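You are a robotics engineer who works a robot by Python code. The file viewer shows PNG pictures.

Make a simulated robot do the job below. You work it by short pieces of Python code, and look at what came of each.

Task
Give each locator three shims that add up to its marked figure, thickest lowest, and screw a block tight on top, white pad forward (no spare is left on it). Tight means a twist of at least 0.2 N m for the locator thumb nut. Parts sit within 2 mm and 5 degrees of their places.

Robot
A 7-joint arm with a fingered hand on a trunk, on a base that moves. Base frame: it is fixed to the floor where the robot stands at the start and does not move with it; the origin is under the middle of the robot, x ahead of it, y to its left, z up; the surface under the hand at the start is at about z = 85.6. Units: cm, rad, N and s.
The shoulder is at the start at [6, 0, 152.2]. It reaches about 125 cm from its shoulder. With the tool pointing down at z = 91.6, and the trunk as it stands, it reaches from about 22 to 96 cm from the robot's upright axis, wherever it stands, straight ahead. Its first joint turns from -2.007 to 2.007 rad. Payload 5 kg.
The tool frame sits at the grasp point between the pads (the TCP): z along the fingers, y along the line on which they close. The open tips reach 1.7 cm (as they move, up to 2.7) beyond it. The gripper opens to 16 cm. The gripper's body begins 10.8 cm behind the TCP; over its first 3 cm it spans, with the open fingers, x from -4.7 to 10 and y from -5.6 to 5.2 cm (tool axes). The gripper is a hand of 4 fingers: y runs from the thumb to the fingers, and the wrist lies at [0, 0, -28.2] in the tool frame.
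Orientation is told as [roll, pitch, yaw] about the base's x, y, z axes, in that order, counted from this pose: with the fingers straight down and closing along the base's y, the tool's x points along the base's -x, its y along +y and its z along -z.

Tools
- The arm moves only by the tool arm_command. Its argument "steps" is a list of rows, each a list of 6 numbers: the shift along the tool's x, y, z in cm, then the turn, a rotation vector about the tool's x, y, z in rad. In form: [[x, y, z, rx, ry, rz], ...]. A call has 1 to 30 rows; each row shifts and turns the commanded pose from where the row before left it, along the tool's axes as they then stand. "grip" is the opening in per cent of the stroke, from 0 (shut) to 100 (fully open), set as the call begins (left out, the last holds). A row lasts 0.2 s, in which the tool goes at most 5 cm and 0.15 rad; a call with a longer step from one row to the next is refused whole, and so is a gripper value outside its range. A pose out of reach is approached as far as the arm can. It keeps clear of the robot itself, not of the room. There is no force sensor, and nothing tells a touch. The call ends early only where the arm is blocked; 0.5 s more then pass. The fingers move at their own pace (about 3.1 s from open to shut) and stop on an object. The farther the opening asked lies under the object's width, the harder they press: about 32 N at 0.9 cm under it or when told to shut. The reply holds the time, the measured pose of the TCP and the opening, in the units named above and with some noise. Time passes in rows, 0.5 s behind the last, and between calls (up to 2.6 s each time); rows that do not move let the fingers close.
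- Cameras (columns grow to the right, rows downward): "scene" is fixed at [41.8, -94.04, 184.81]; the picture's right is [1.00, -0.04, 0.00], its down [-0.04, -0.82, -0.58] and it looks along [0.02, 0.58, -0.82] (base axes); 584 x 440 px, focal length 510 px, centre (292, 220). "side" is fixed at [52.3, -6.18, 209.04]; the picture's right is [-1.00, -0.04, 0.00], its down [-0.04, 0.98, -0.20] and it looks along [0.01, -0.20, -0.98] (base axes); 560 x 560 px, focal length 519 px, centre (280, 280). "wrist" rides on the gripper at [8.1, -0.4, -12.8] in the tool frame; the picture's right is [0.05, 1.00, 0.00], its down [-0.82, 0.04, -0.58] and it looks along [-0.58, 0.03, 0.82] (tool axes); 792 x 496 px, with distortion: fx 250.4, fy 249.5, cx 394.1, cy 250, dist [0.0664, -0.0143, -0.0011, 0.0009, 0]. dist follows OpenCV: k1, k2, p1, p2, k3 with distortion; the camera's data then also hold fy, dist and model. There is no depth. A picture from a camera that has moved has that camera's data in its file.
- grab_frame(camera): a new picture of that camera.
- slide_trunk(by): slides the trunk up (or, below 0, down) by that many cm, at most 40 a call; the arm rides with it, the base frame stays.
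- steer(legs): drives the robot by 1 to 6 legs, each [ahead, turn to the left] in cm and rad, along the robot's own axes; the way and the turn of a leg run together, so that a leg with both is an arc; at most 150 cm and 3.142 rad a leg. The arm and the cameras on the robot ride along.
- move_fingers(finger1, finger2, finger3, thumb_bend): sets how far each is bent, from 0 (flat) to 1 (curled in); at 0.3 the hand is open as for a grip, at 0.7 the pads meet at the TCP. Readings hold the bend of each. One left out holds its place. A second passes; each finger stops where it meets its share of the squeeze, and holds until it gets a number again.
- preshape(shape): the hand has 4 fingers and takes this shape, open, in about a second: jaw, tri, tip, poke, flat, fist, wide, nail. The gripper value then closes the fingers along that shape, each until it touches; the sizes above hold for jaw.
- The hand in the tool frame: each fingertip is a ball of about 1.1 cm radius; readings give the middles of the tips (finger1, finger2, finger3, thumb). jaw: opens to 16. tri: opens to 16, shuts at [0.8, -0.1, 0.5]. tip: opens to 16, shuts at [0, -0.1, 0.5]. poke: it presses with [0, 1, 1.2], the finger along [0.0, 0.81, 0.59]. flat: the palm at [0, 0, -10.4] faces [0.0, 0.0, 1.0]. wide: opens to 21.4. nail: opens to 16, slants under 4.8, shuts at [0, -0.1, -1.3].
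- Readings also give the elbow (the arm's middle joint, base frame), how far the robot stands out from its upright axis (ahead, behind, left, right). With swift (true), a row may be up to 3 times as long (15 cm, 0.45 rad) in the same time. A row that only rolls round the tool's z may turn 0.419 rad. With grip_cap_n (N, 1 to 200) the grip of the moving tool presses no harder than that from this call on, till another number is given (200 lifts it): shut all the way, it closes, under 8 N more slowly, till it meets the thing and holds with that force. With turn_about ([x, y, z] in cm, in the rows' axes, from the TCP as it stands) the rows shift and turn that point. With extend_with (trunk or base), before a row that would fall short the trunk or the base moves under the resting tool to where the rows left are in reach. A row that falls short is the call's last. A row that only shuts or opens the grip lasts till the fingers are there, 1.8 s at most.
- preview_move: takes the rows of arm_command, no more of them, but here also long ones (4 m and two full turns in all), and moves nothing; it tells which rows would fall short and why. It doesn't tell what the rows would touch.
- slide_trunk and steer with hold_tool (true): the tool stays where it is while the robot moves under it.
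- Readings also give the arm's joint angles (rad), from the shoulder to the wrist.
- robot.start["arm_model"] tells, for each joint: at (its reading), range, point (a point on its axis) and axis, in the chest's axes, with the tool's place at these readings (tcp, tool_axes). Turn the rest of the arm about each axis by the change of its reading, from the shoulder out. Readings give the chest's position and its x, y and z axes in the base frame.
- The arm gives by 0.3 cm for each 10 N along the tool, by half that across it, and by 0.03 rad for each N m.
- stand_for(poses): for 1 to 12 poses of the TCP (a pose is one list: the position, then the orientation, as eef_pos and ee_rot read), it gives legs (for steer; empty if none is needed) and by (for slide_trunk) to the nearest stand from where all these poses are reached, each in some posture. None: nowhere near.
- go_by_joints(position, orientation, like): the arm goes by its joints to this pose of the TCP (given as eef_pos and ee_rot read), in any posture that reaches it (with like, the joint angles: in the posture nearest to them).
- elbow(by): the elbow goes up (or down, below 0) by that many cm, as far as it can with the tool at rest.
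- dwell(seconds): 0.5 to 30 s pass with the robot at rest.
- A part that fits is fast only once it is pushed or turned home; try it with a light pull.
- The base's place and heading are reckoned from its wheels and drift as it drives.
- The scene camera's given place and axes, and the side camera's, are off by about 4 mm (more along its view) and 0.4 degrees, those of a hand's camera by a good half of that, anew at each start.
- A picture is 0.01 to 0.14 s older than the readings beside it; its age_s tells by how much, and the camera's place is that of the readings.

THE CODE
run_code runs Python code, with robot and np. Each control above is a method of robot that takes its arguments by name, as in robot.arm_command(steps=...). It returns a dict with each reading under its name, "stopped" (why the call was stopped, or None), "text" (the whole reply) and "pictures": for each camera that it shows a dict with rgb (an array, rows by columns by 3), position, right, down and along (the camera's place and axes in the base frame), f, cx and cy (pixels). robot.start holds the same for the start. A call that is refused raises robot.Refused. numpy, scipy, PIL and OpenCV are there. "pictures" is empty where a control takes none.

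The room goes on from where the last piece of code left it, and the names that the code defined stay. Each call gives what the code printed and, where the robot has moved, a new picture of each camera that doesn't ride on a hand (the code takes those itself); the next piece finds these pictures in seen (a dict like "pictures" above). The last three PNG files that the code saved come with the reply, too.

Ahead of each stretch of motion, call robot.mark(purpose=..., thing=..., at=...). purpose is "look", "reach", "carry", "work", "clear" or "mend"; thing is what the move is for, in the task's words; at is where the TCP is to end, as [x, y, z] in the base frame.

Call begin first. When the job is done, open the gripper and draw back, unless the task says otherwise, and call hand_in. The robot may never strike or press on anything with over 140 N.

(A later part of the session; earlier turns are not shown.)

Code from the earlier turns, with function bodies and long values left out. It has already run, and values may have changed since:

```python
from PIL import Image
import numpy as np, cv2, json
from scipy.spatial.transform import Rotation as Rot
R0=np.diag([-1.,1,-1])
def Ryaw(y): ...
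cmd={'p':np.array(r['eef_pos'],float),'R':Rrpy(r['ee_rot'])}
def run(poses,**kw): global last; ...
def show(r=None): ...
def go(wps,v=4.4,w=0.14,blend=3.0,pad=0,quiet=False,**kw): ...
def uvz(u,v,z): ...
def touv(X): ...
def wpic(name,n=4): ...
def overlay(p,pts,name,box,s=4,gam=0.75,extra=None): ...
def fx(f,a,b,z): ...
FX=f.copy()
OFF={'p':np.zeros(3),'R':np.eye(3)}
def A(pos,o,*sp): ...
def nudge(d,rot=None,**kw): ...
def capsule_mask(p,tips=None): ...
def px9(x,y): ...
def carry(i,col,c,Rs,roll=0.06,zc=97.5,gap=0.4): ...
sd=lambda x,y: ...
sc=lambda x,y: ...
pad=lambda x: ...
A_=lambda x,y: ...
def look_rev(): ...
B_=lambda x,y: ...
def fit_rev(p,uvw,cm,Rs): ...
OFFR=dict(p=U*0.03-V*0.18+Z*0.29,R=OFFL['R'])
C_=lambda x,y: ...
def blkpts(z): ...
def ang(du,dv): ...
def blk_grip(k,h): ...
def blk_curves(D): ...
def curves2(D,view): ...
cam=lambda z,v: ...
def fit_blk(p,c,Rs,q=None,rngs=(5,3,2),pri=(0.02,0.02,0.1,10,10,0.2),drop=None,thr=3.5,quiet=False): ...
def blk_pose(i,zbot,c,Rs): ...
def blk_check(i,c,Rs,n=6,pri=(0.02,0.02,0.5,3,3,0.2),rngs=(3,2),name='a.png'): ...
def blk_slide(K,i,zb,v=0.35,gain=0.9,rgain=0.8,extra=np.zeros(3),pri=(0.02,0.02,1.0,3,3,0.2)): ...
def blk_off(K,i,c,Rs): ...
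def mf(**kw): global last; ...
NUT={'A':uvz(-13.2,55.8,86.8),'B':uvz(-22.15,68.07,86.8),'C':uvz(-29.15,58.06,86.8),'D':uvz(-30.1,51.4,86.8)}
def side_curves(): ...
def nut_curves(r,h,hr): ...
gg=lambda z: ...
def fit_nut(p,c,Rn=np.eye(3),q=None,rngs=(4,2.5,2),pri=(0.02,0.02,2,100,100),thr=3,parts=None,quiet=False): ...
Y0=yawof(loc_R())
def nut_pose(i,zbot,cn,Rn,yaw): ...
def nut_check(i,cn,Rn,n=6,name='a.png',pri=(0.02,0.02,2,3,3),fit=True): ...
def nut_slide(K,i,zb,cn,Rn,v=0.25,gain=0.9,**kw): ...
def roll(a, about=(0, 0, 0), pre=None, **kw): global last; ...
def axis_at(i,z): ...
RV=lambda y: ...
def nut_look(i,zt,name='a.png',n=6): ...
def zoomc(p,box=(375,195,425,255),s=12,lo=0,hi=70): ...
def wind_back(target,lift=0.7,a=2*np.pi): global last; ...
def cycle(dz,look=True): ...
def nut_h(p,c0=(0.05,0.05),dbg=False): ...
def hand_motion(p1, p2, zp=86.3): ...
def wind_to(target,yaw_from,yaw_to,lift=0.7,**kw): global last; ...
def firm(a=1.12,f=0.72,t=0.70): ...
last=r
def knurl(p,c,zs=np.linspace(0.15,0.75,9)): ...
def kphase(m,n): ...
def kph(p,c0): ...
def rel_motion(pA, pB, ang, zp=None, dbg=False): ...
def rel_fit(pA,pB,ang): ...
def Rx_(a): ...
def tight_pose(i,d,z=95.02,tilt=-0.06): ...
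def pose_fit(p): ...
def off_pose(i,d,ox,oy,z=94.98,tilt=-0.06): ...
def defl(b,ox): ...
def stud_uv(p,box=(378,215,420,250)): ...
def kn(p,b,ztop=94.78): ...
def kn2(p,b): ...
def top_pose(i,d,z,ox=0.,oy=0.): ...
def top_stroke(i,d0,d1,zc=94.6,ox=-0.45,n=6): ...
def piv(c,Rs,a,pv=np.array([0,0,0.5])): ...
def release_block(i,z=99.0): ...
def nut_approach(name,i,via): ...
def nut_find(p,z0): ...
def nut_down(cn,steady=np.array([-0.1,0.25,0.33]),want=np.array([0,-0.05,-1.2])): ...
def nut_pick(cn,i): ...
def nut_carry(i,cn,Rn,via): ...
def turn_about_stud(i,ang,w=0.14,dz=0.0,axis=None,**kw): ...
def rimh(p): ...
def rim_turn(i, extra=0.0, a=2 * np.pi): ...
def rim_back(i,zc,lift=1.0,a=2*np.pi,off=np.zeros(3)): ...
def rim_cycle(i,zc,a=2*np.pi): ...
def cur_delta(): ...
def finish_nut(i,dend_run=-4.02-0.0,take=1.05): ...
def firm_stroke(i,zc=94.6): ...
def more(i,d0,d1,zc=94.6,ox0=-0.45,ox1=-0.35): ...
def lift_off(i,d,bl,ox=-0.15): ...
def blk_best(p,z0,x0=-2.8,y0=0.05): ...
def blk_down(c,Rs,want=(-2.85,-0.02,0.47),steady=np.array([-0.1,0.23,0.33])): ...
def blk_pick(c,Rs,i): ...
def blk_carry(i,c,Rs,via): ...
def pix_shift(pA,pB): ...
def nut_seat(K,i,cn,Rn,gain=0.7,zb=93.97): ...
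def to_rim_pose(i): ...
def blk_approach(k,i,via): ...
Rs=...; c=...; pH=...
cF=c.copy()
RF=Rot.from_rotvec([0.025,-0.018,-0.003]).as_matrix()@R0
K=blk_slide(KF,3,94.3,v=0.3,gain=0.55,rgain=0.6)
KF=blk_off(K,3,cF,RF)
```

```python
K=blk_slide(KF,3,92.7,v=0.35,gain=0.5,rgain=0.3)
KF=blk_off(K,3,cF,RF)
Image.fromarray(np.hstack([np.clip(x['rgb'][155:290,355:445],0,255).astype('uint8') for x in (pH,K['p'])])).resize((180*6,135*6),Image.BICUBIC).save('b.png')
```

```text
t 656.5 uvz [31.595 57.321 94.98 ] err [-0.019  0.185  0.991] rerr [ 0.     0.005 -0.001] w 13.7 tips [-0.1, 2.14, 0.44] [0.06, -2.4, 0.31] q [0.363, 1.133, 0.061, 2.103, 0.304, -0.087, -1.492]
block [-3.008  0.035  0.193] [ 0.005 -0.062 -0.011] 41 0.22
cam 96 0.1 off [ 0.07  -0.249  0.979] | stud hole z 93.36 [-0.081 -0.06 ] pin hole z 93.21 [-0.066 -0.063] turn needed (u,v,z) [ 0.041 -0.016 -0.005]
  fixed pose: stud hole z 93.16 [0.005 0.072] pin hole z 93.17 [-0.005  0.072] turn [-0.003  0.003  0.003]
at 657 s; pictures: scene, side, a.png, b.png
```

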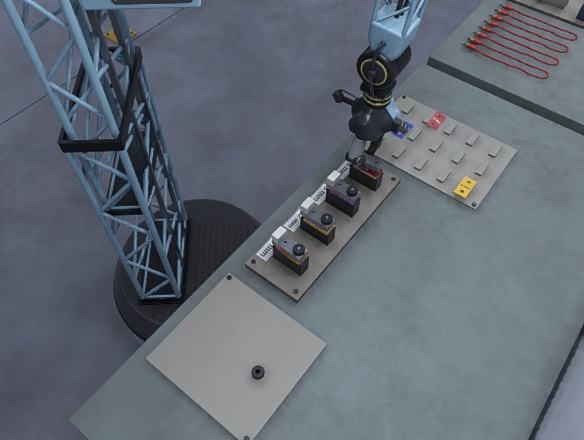

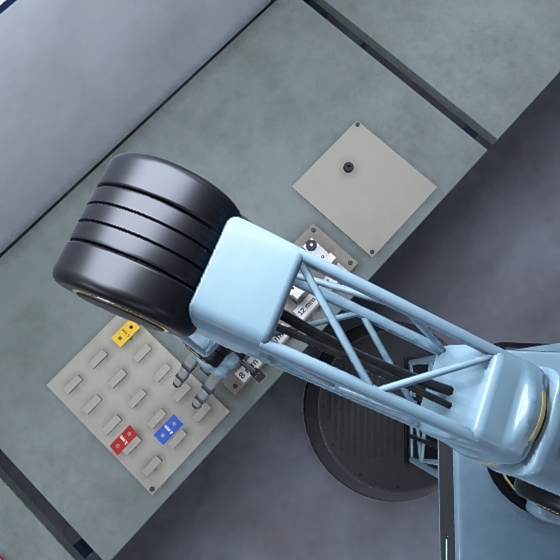

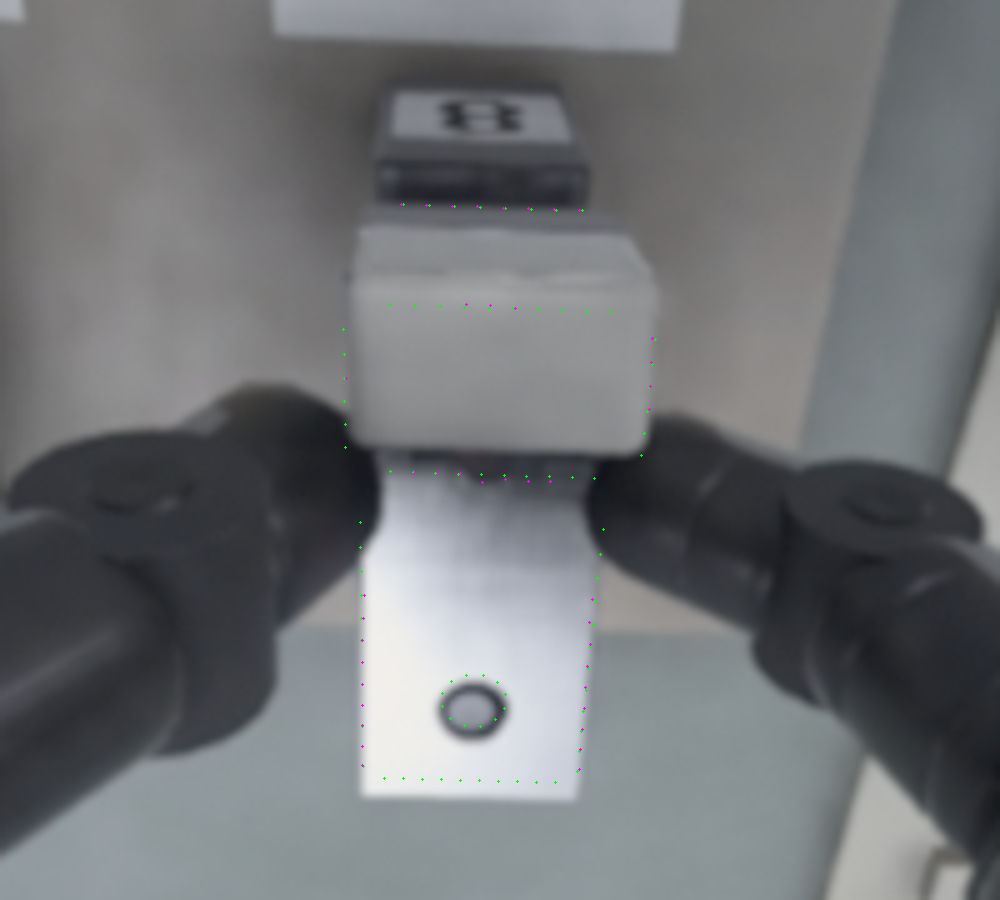

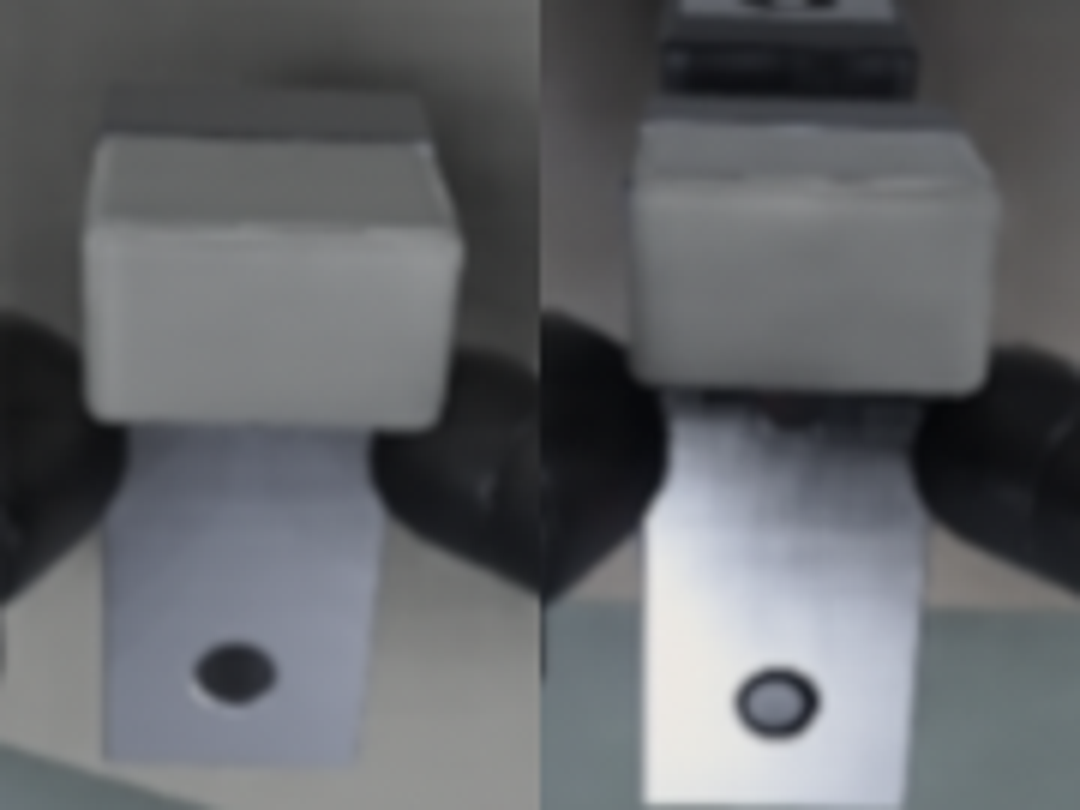

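```python
p=K['p']
for a in (-0.12,-0.15,-0.18):
    c0,R0_=piv(cF,RF,a)
    c,Rs,inf=fit_blk(p,c0+np.array([0,0,-0.08]),R0_,rngs=(3,2),pri=(0.02,0.02,0.5,3,1,0.2))
    K3=blk_off(K,3,c,Rs)
overlay(p,inf['uv'],'a.png',(300,130,500,310),5,extra=inf['e'])
```

```text
block [-3.021  0.037  0.011] [ 0.049 -0.163 -0.011] 61 0.3
  fixed pose: stud hole z 93.55 [-0.019 -0.214] pin hole z 93.04 [ 0.002 -0.25 ] turn [ 0.142  0.028 -0.004]
block [-3.022  0.037  0.012] [ 0.049 -0.163 -0.011] 61 0.3
  fixed pose: stud hole z 93.55 [-0.019 -0.215] pin hole z 93.04 [ 0.002 -0.251] turn [ 0.142  0.028 -0.004]
block [-3.015  0.036  0.006] [ 0.045 -0.165 -0.01 ] 57 0.29
  fixed pose: stud hole z 93.56 [-0.023 -0.211] pin hole z 93.04 [-0.006 -0.248] turn [ 0.144  0.024 -0.003]
at 657 s; pictures: a.png
```

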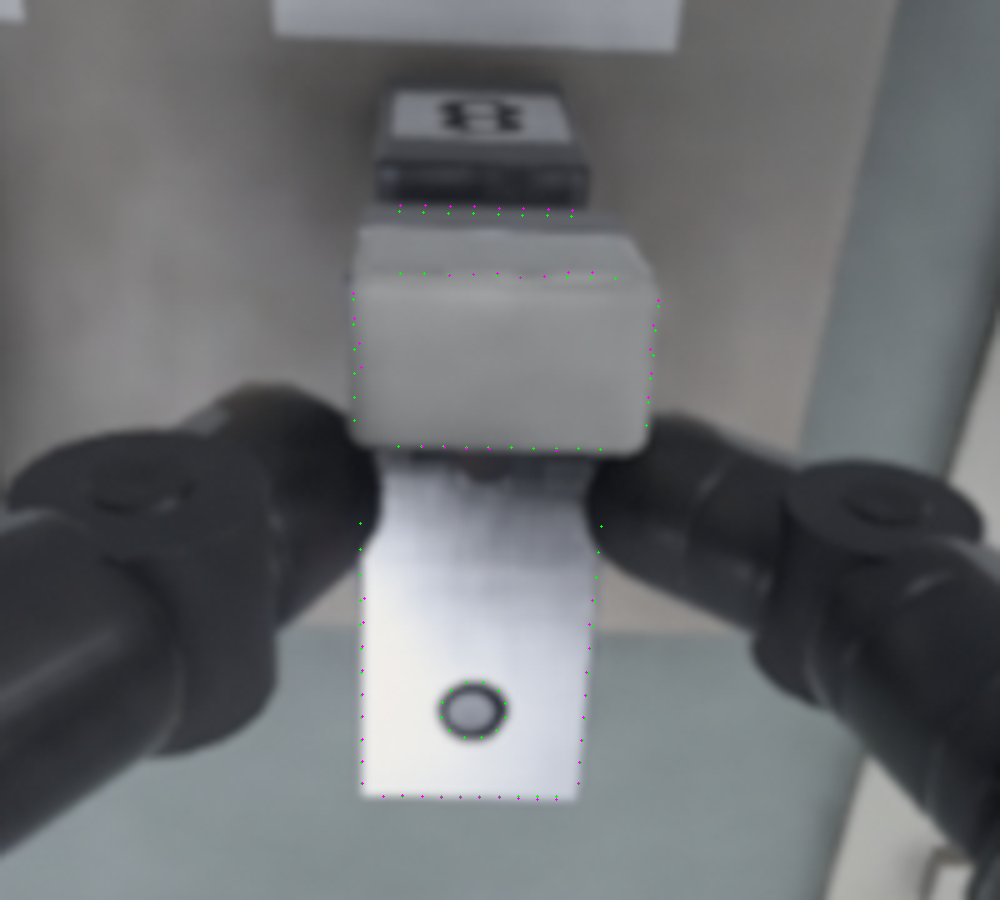

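```python
cF=np.array([-3.02,0.036,0.011]); RF=Rot.from_rotvec([0.028,-0.155,-0.006]).as_matrix()@R0
OFF['p']=uvz(0.05,-0.19,0.51)
tg=blk_pose(3,93.62,cF,RF); tg=A(tg[0]+uvz(0,-0.03,0),tg[1])
print(touv(cmd['p']),touv(tg[0]))
robot.mark(purpose="mend", thing="block for the 8 mm locator (level it on the stud)", at=[float(x) for x in tg[0]])
go([tg],v=0.3,w=0.05)
K=blk_check(3,cF,RF)
KF=blk_off(K,3,cF,RF)
```

```text
[31.467 57.455 93.989] [31.426 57.382 94.941]
t 657.9 uvz [31.609 57.415 95.47 ] err [0.143 0.119 0.529] rerr [-0.002  0.006 -0.005] w 13.7 tips [0.01, 2.17, 0.58] [0.02, -2.47, 0.26] q [0.375, 1.131, 0.044, 2.023, 0.288, 0.134, -1.494]
block [-2.977  0.042  0.171] [ 0.052 -0.108 -0.019] 56 0.26
cam 105 0.11 off [ 0.097 -0.058  0.501] | stud hole z 93.45 [-0.009  0.037] pin hole z 93.63 [0.04  0.032] turn needed (u,v,z) [-0.051  0.03  -0.014]
  fixed pose: stud hole z 93.60 [-0.03  -0.094] pin hole z 93.61 [-0.035 -0.094] turn [-0.005  0.007  0.001]
at 658 s; pictures: scene, side, a.png
```

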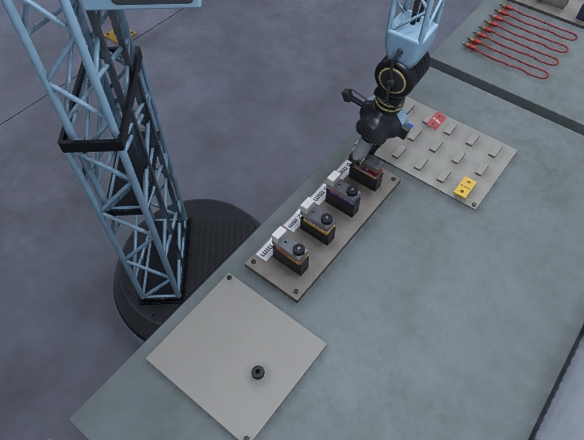

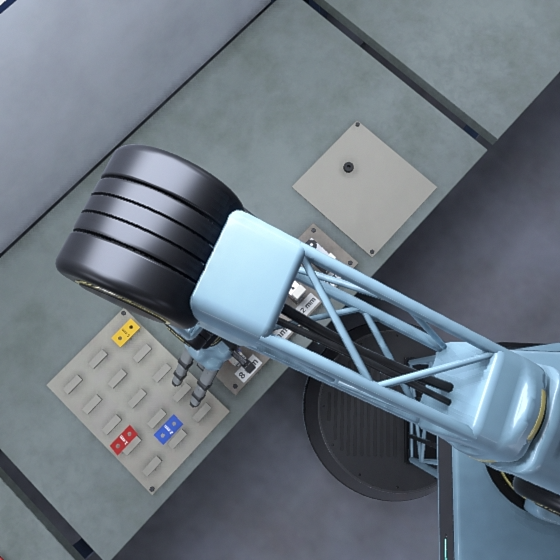

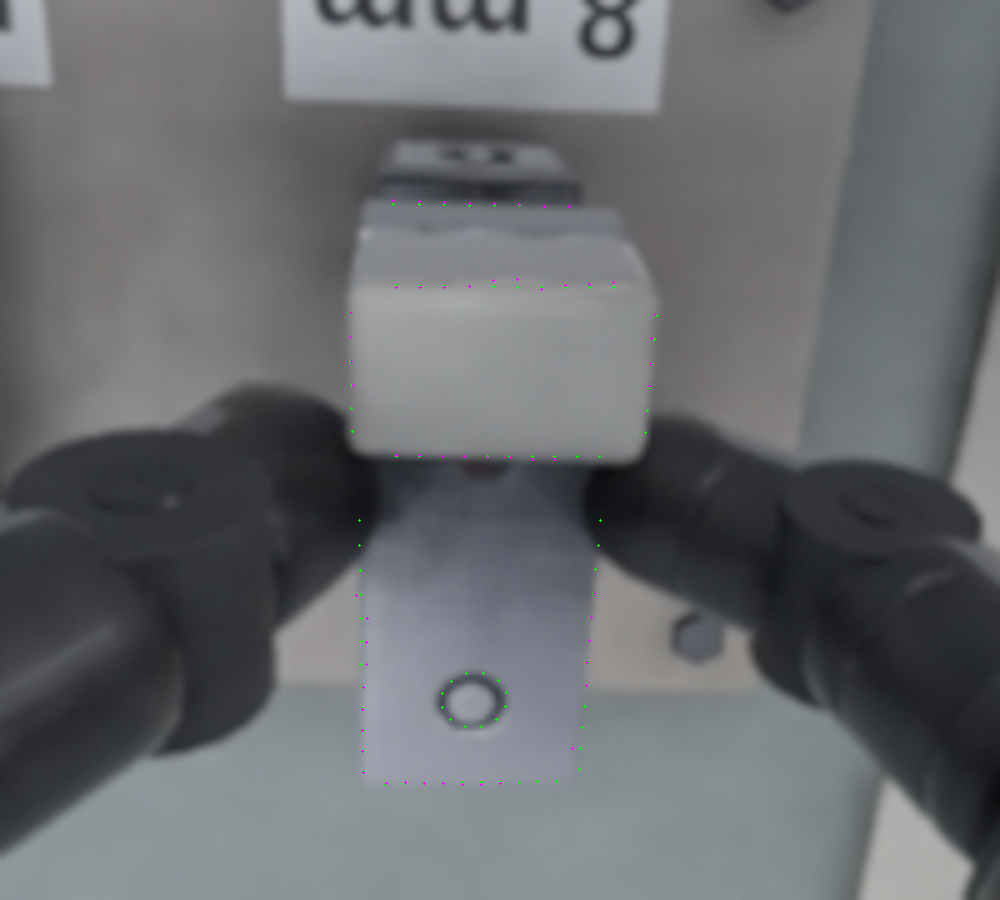

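```python
cF=np.array([-2.98,0.035,0.165]); RF=Rot.from_rotvec([0.025,-0.11,-0.007]).as_matrix()@R0
K3=blk_off(K,3,cF,RF)
robot.mark(purpose="carry", thing="block for the 8 mm locator", at=[float(x) for x in fx(FX,30,-2.9,94.1)])
K=blk_slide(K3,3,92.9,v=0.15,gain=0.3,rgain=0.85,extra=uvz(0,-0.02,0))
KF=blk_off(K,3,cF,RF)
```

```text
fixed pose: stud hole z 93.45 [-0.038  0.031] pin hole z 93.63 [-0.038  0.027] turn [-0.05   0.004  0.   ]
t 659.2 uvz [31.541 57.289 94.71 ] err [0.085 0.103 0.443] rerr [ 0.005  0.002 -0.004] w 13.69 tips [0.01, 2.17, 0.58] [0.02, -2.47, 0.26] q [0.387, 1.141, 0.059, 2.042, 0.284, 0.065, -1.497]
block [-3.04   0.046  0.213] [ 0.016 -0.115 -0.01 ] 62 0.27
cam 98 0.11 off [ 0.043 -0.044  0.462] | stud hole z 92.80 [-0.007 -0.028] pin hole z 92.82 [ 0.002 -0.028] turn needed (u,v,z) [-0.005 -0.013 -0.003]
  fixed pose: stud hole z 92.85 [0.018 0.032] pin hole z 92.89 [0.019 0.032] turn [-0.01  -0.004 -0.   ]
at 659 s; pictures: scene, side, a.png
```

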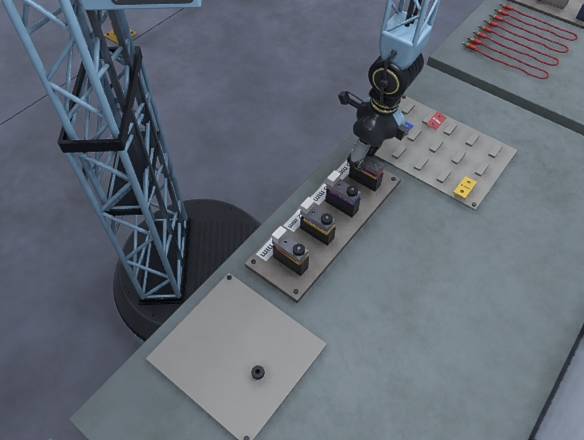

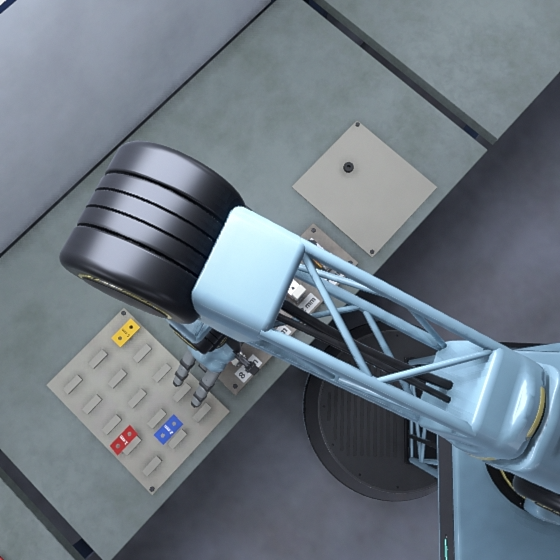

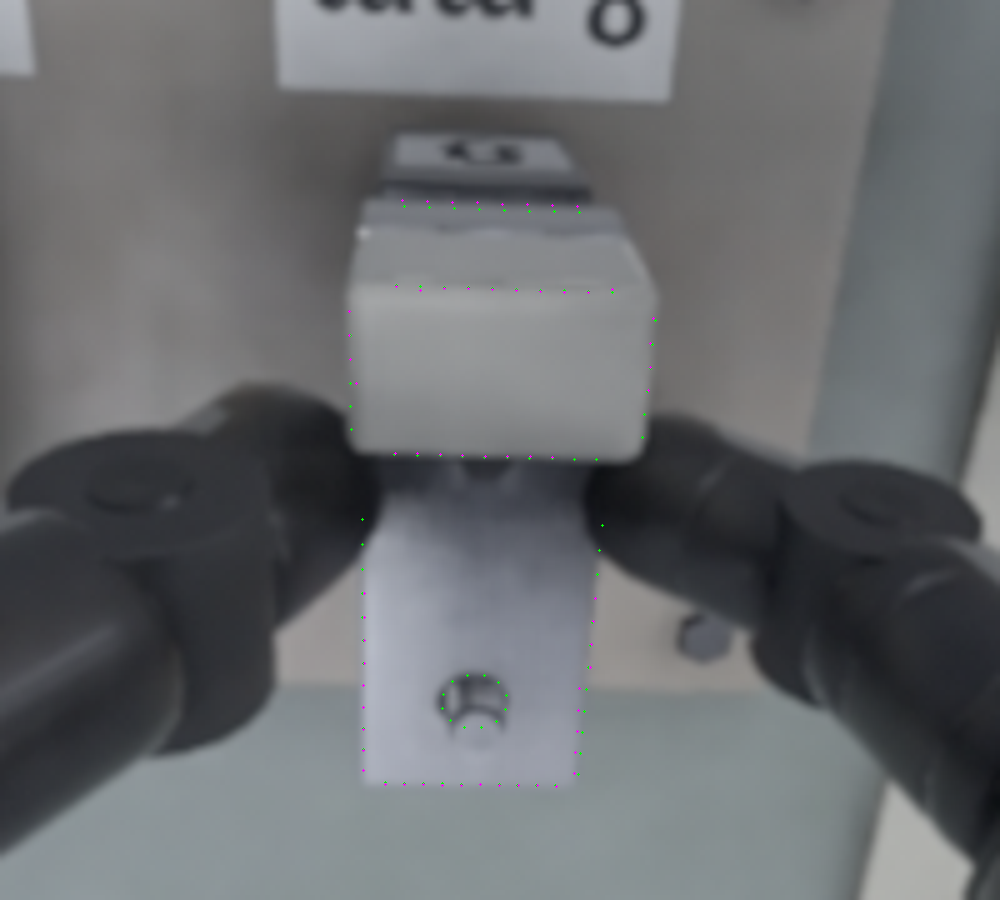

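```python
K=blk_slide(KF,3,92.2,v=0.22,gain=0.0,rgain=0.3)
KF=blk_off(K,3,cF,RF)
```

```text
t 660.3 uvz [31.531 57.245 94.23 ] err [0.047 0.117 0.626] rerr [ 0.007  0.003 -0.003] w 13.69 tips [0.01, 2.17, 0.58] [0.02, -2.47, 0.26] q [0.387, 1.154, 0.059, 2.037, 0.283, 0.056, -1.496]
block [-2.98   0.041  0.038] [ 0.024 -0.152 -0.011] 58 0.28
cam 96 0.1 off [ 0.047 -0.074  0.521] | stud hole z 92.38 [ 0.011 -0.006] pin hole z 92.26 [ 0.02  -0.008] turn needed (u,v,z) [ 0.033 -0.005 -0.003]
  fixed pose: stud hole z 92.26 [0.014 0.065] pin hole z 92.29 [0.014 0.065] turn [-0.008 -0.004  0.   ]
at 660 s; pictures: scene, side, a.png
```

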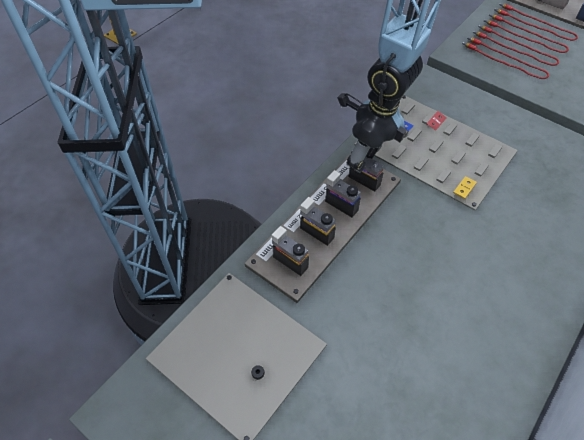

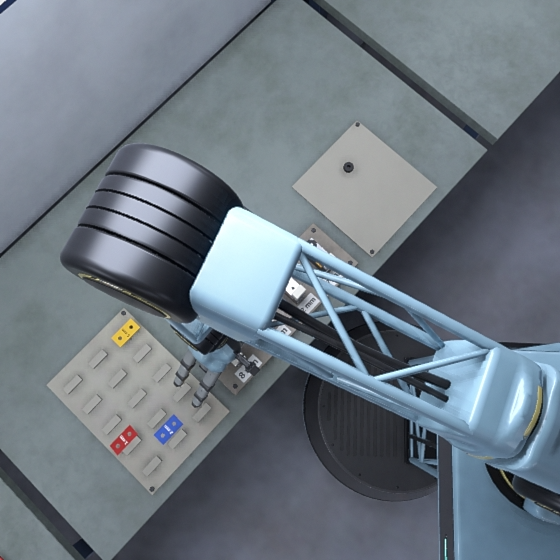

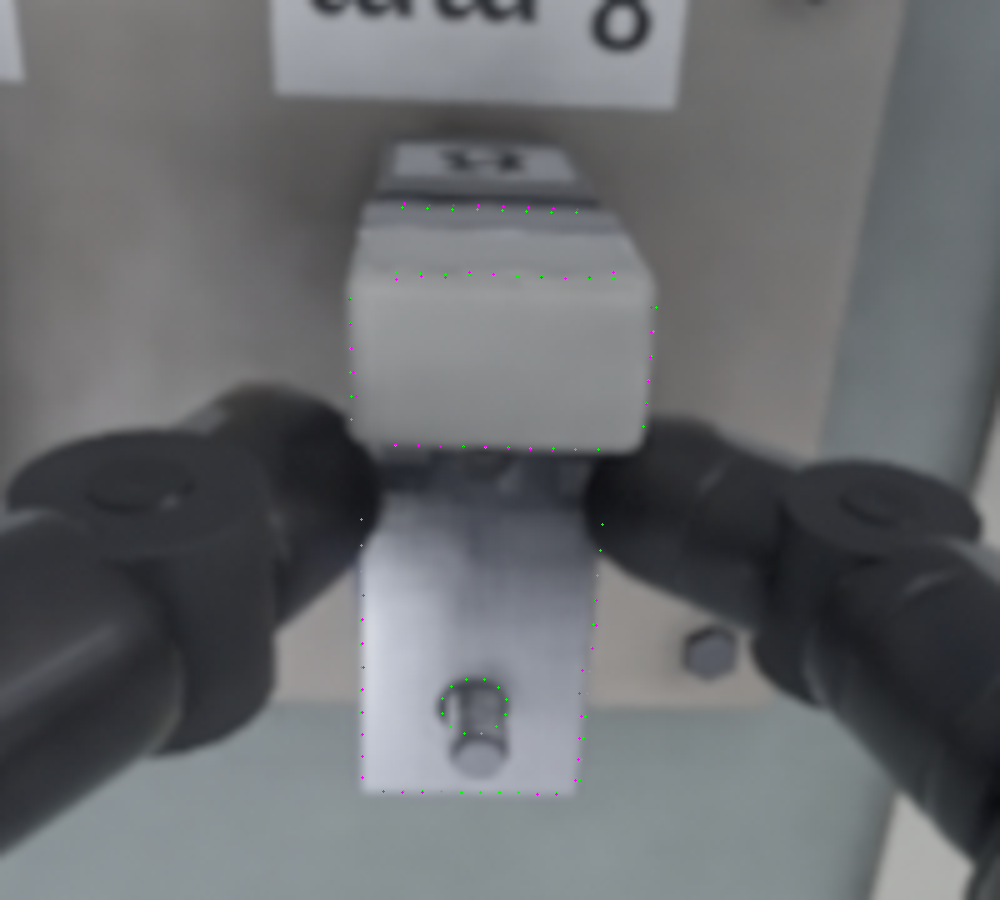

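```python
import inspect
release_block(3)
print(last['eef_pos'],last['ee_rot'])
```

```text
t 661.4 uvz [31.504 57.044 94.14 ] err [-0.123  0.227  0.536] rerr [ 0.008  0.004 -0.003] w 15.02 tips [-0.01, 3.27, 0.53] [0.01, -3.5, 0.41] q [0.387, 1.154, 0.061, 2.037, 0.283, 0.058, -1.496]
t 662.5 uvz [31.526 57.564 99.04 ] err [-0.126  0.208  0.55 ] rerr [ 0.005  0.005 -0.003] w 15.02 tips [0.04, 3.2, 0.56] [0.01, -3.5, 0.41] q [0.311, 1.042, 0.019, 2.149, 0.295, -0.044, -1.456]
block [-2.724  0.058  5.647] [ 0.013 -0.006 -0.014] 85 0.21
block top at [31.481 60.259 93.43 ] want [31.488 60.205 93.56 ] turn [-0.008  0.012  0.014]
[64.27, -13.3, 99.04] [0.0, 0.008, -0.711]
at 662 s; pictures: scene, side, b.png
```

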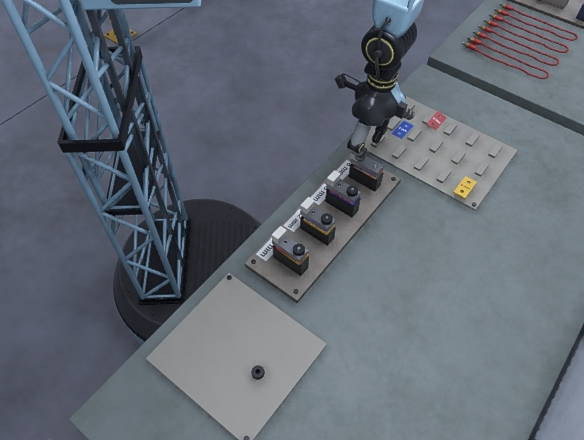

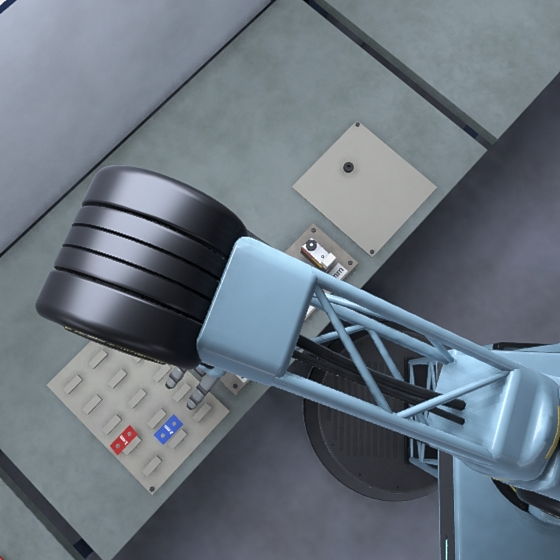

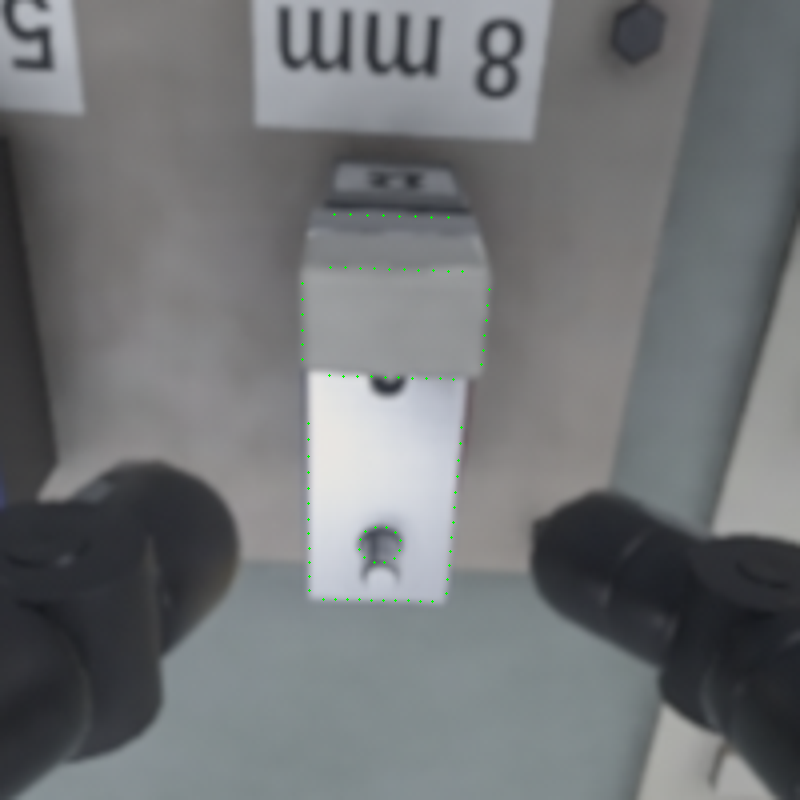

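```python
n=NUT['B']
robot.mark(purpose="reach", thing="thumb nut for the 8 mm locator", at=[float(n[0]),float(n[1]),85.6])
r=robot.preshape(shape='nail');last.update(r)
OFF.update(OFFR)
print(last['fingertips'])
p=nut_approach('B',3,[A(uvz(22,59,99.6),Ryaw(Y0+0.1)),A(uvz(-3,62,99.3),Ryaw(Y0+0.4)),A(uvz(-15,65,97.3),Ryaw(Y0+0.65))])
cn,Rn=nut_find(p,last['eef_pos'][2]-86.82)
```

```text
[[2.97, 12.54, -1.53], [0.01, 8.87, 0.67], [-2.96, 12.35, -1.31], [0.05, -9.03, 0.53]]
t 667.3 uvz [-21.742  67.523  88.09 ] err [-0.259  0.235  0.38 ] rerr [ 0.005  0.005 -0.001] w 3.55 tips [0.04, 2.77, -1.15] [0.02, -3.12, -1.42] q [1.391, 1.323, 0.143, 1.618, -0.613, 0.253, -2.459]
hole px 387 224 [-0.07 -0.61  1.27]
nut [-0.139 -0.559  1.285] [0.    0.002 0.   ] 57 0.19
at 667 s; pictures: scene, side, a.png
```

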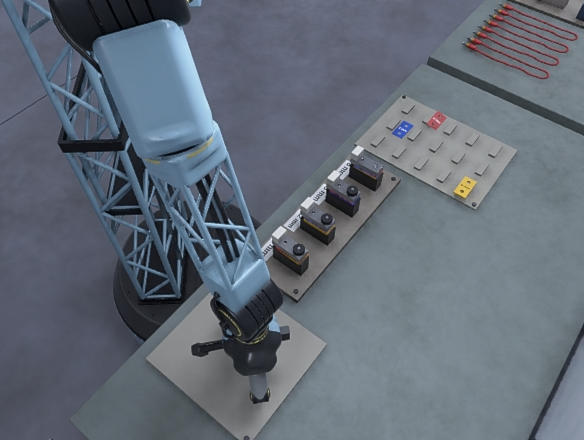

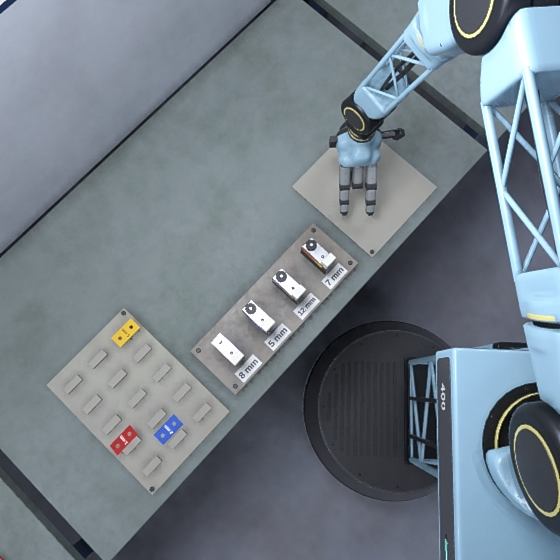

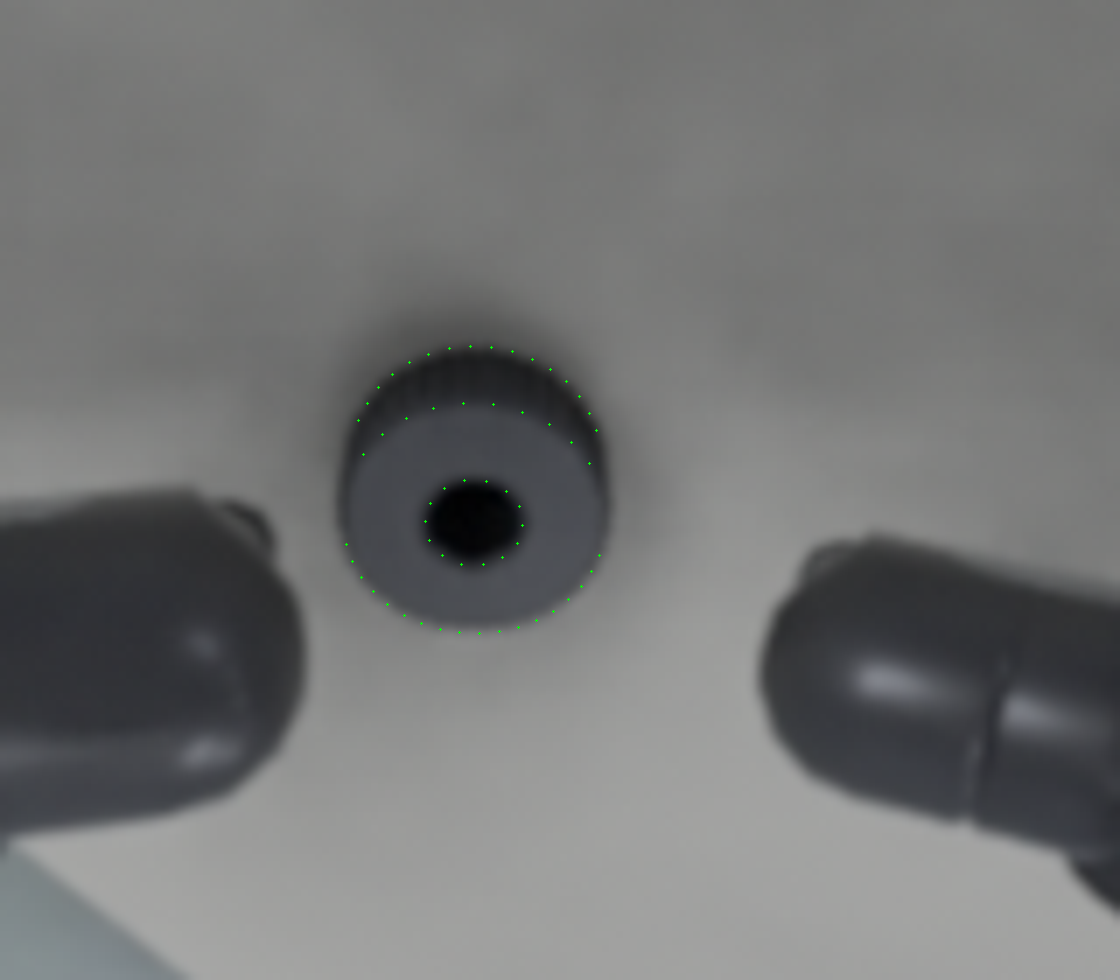

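```python
cn,Rn=nut_down(cn,steady=np.array([-0.15,0.25,0.33]))
```

```text
t 668.5 uvz [-21.963  68.158  85.64 ] err [-0.044  0.152  0.38 ] rerr [ 0.005  0.005 -0.001] w 3.54 tips [0.04, 2.77, -1.15] [0.09, -2.96, -1.32] q [1.389, 1.375, 0.147, 1.56, -0.616, 0.258, -2.459]
nut [-0.015  0.058 -1.122] [-0.     0.001  0.   ] 56 0.24
at 669 s; pictures: scene, side, a.png
```

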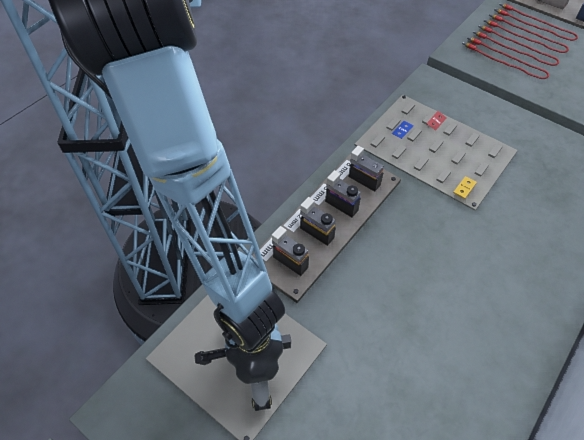

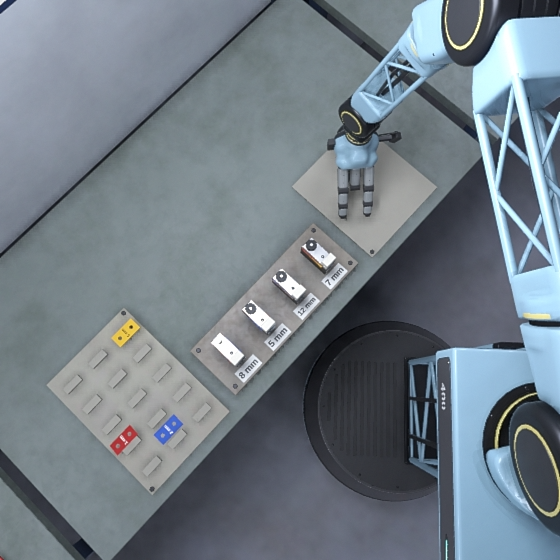

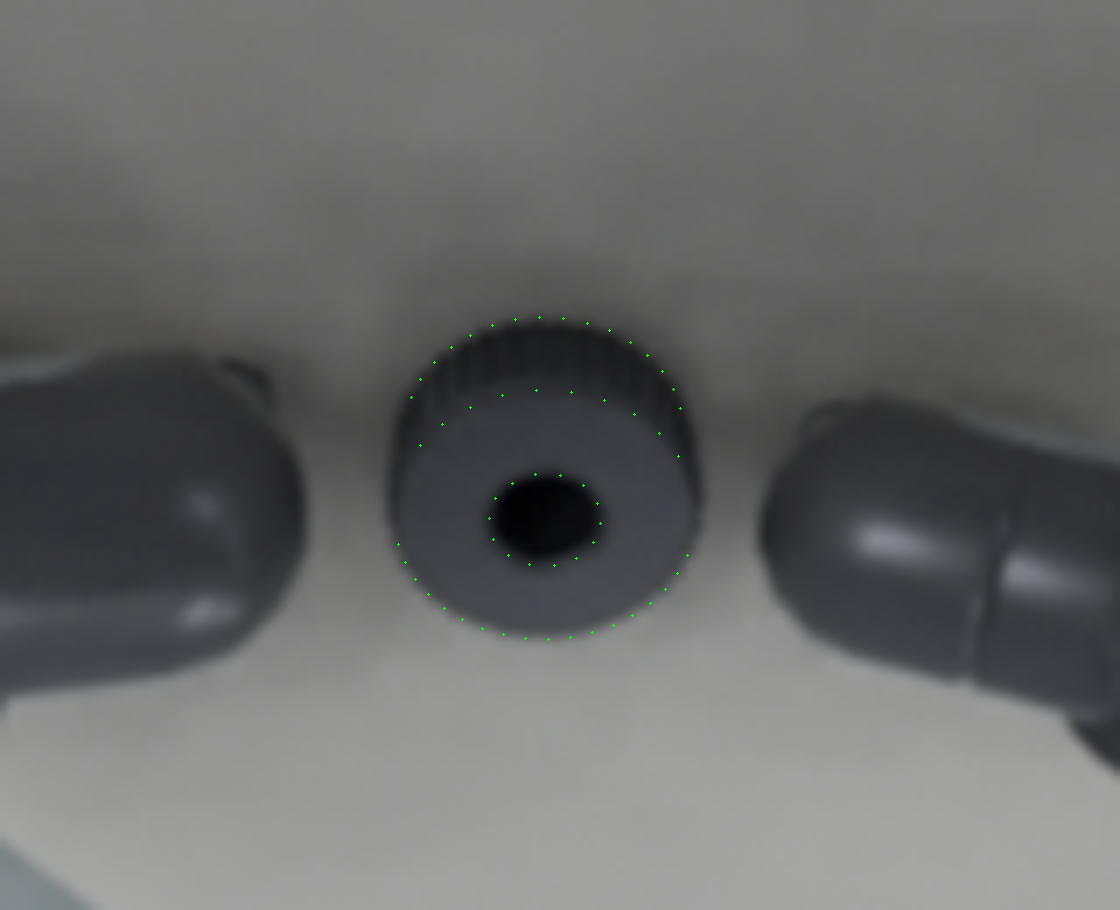

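```python
pt=cmd['p']+cmd['R']@np.array([cn[0]*0.9,0.10,0.09])
run([(pt,cmd['R']),(pt,cmd['R']),(pt,cmd['R'])],grip=0,grip_cap_n=8); show(last)
robot.mark(purpose="carry", thing="thumb nut for the 8 mm locator", at=[float(x) for x in fx(FX,30,0,94.1)])
nudge(np.array([0,0,2.0]),v=0.8)
mf(finger1=0,finger3=0)
p=wpic('cur',6); capsule_mask(p)
cn,Rn,inf=fit_nut(p,np.array([0,-0.07,-1.25]),rngs=(3,2),pri=(0.02,0.02,2,3,3))
overlay(p,inf['uv'],'a.png',(320,170,480,300),7)
print(last['fingertips'])
```

```text
t 669.6 uvz [-21.865  68.087  85.63 ] err [-0.034  0.171  0.46 ] rerr [ 0.003  0.004 -0.001] w 2.31 tips [0.03, 2.01, -1.17] [0.02, -2.58, -1.41] q [1.388, 1.377, 0.143, 1.562, -0.618, 0.253, -2.456]
t 670.9 uvz [-21.954  67.875  87.64 ] err [-0.254  0.241  0.47 ] rerr [ 0.003  0.004 -0.001] w 1.98 tips [0.02, 1.95, -1.16] [-0.05, -2.55, -1.5] q [1.393, 1.337, 0.148, 1.597, -0.62, 0.26, -2.454]
t 671.8 uvz [-21.947  67.868  87.61 ] err [-0.254  0.251  0.44 ] rerr [ 0.003  0.004 -0.001] w 12.35 tips [0.02, 1.95, -1.16] [-0.05, -2.55, -1.5] q [1.393, 1.337, 0.148, 1.597, -0.62, 0.262, -2.454]
nut [-0.09  -0.167 -1.192] [-0.003  0.026  0.   ] 48 0.18
[[3.02, 11.02, -0.34], [0.02, 1.95, -1.16], [-3.05, 10.9, -0.26], [-0.05, -2.55, -1.5]]
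at 672 s; pictures: scene, side, a.png
```

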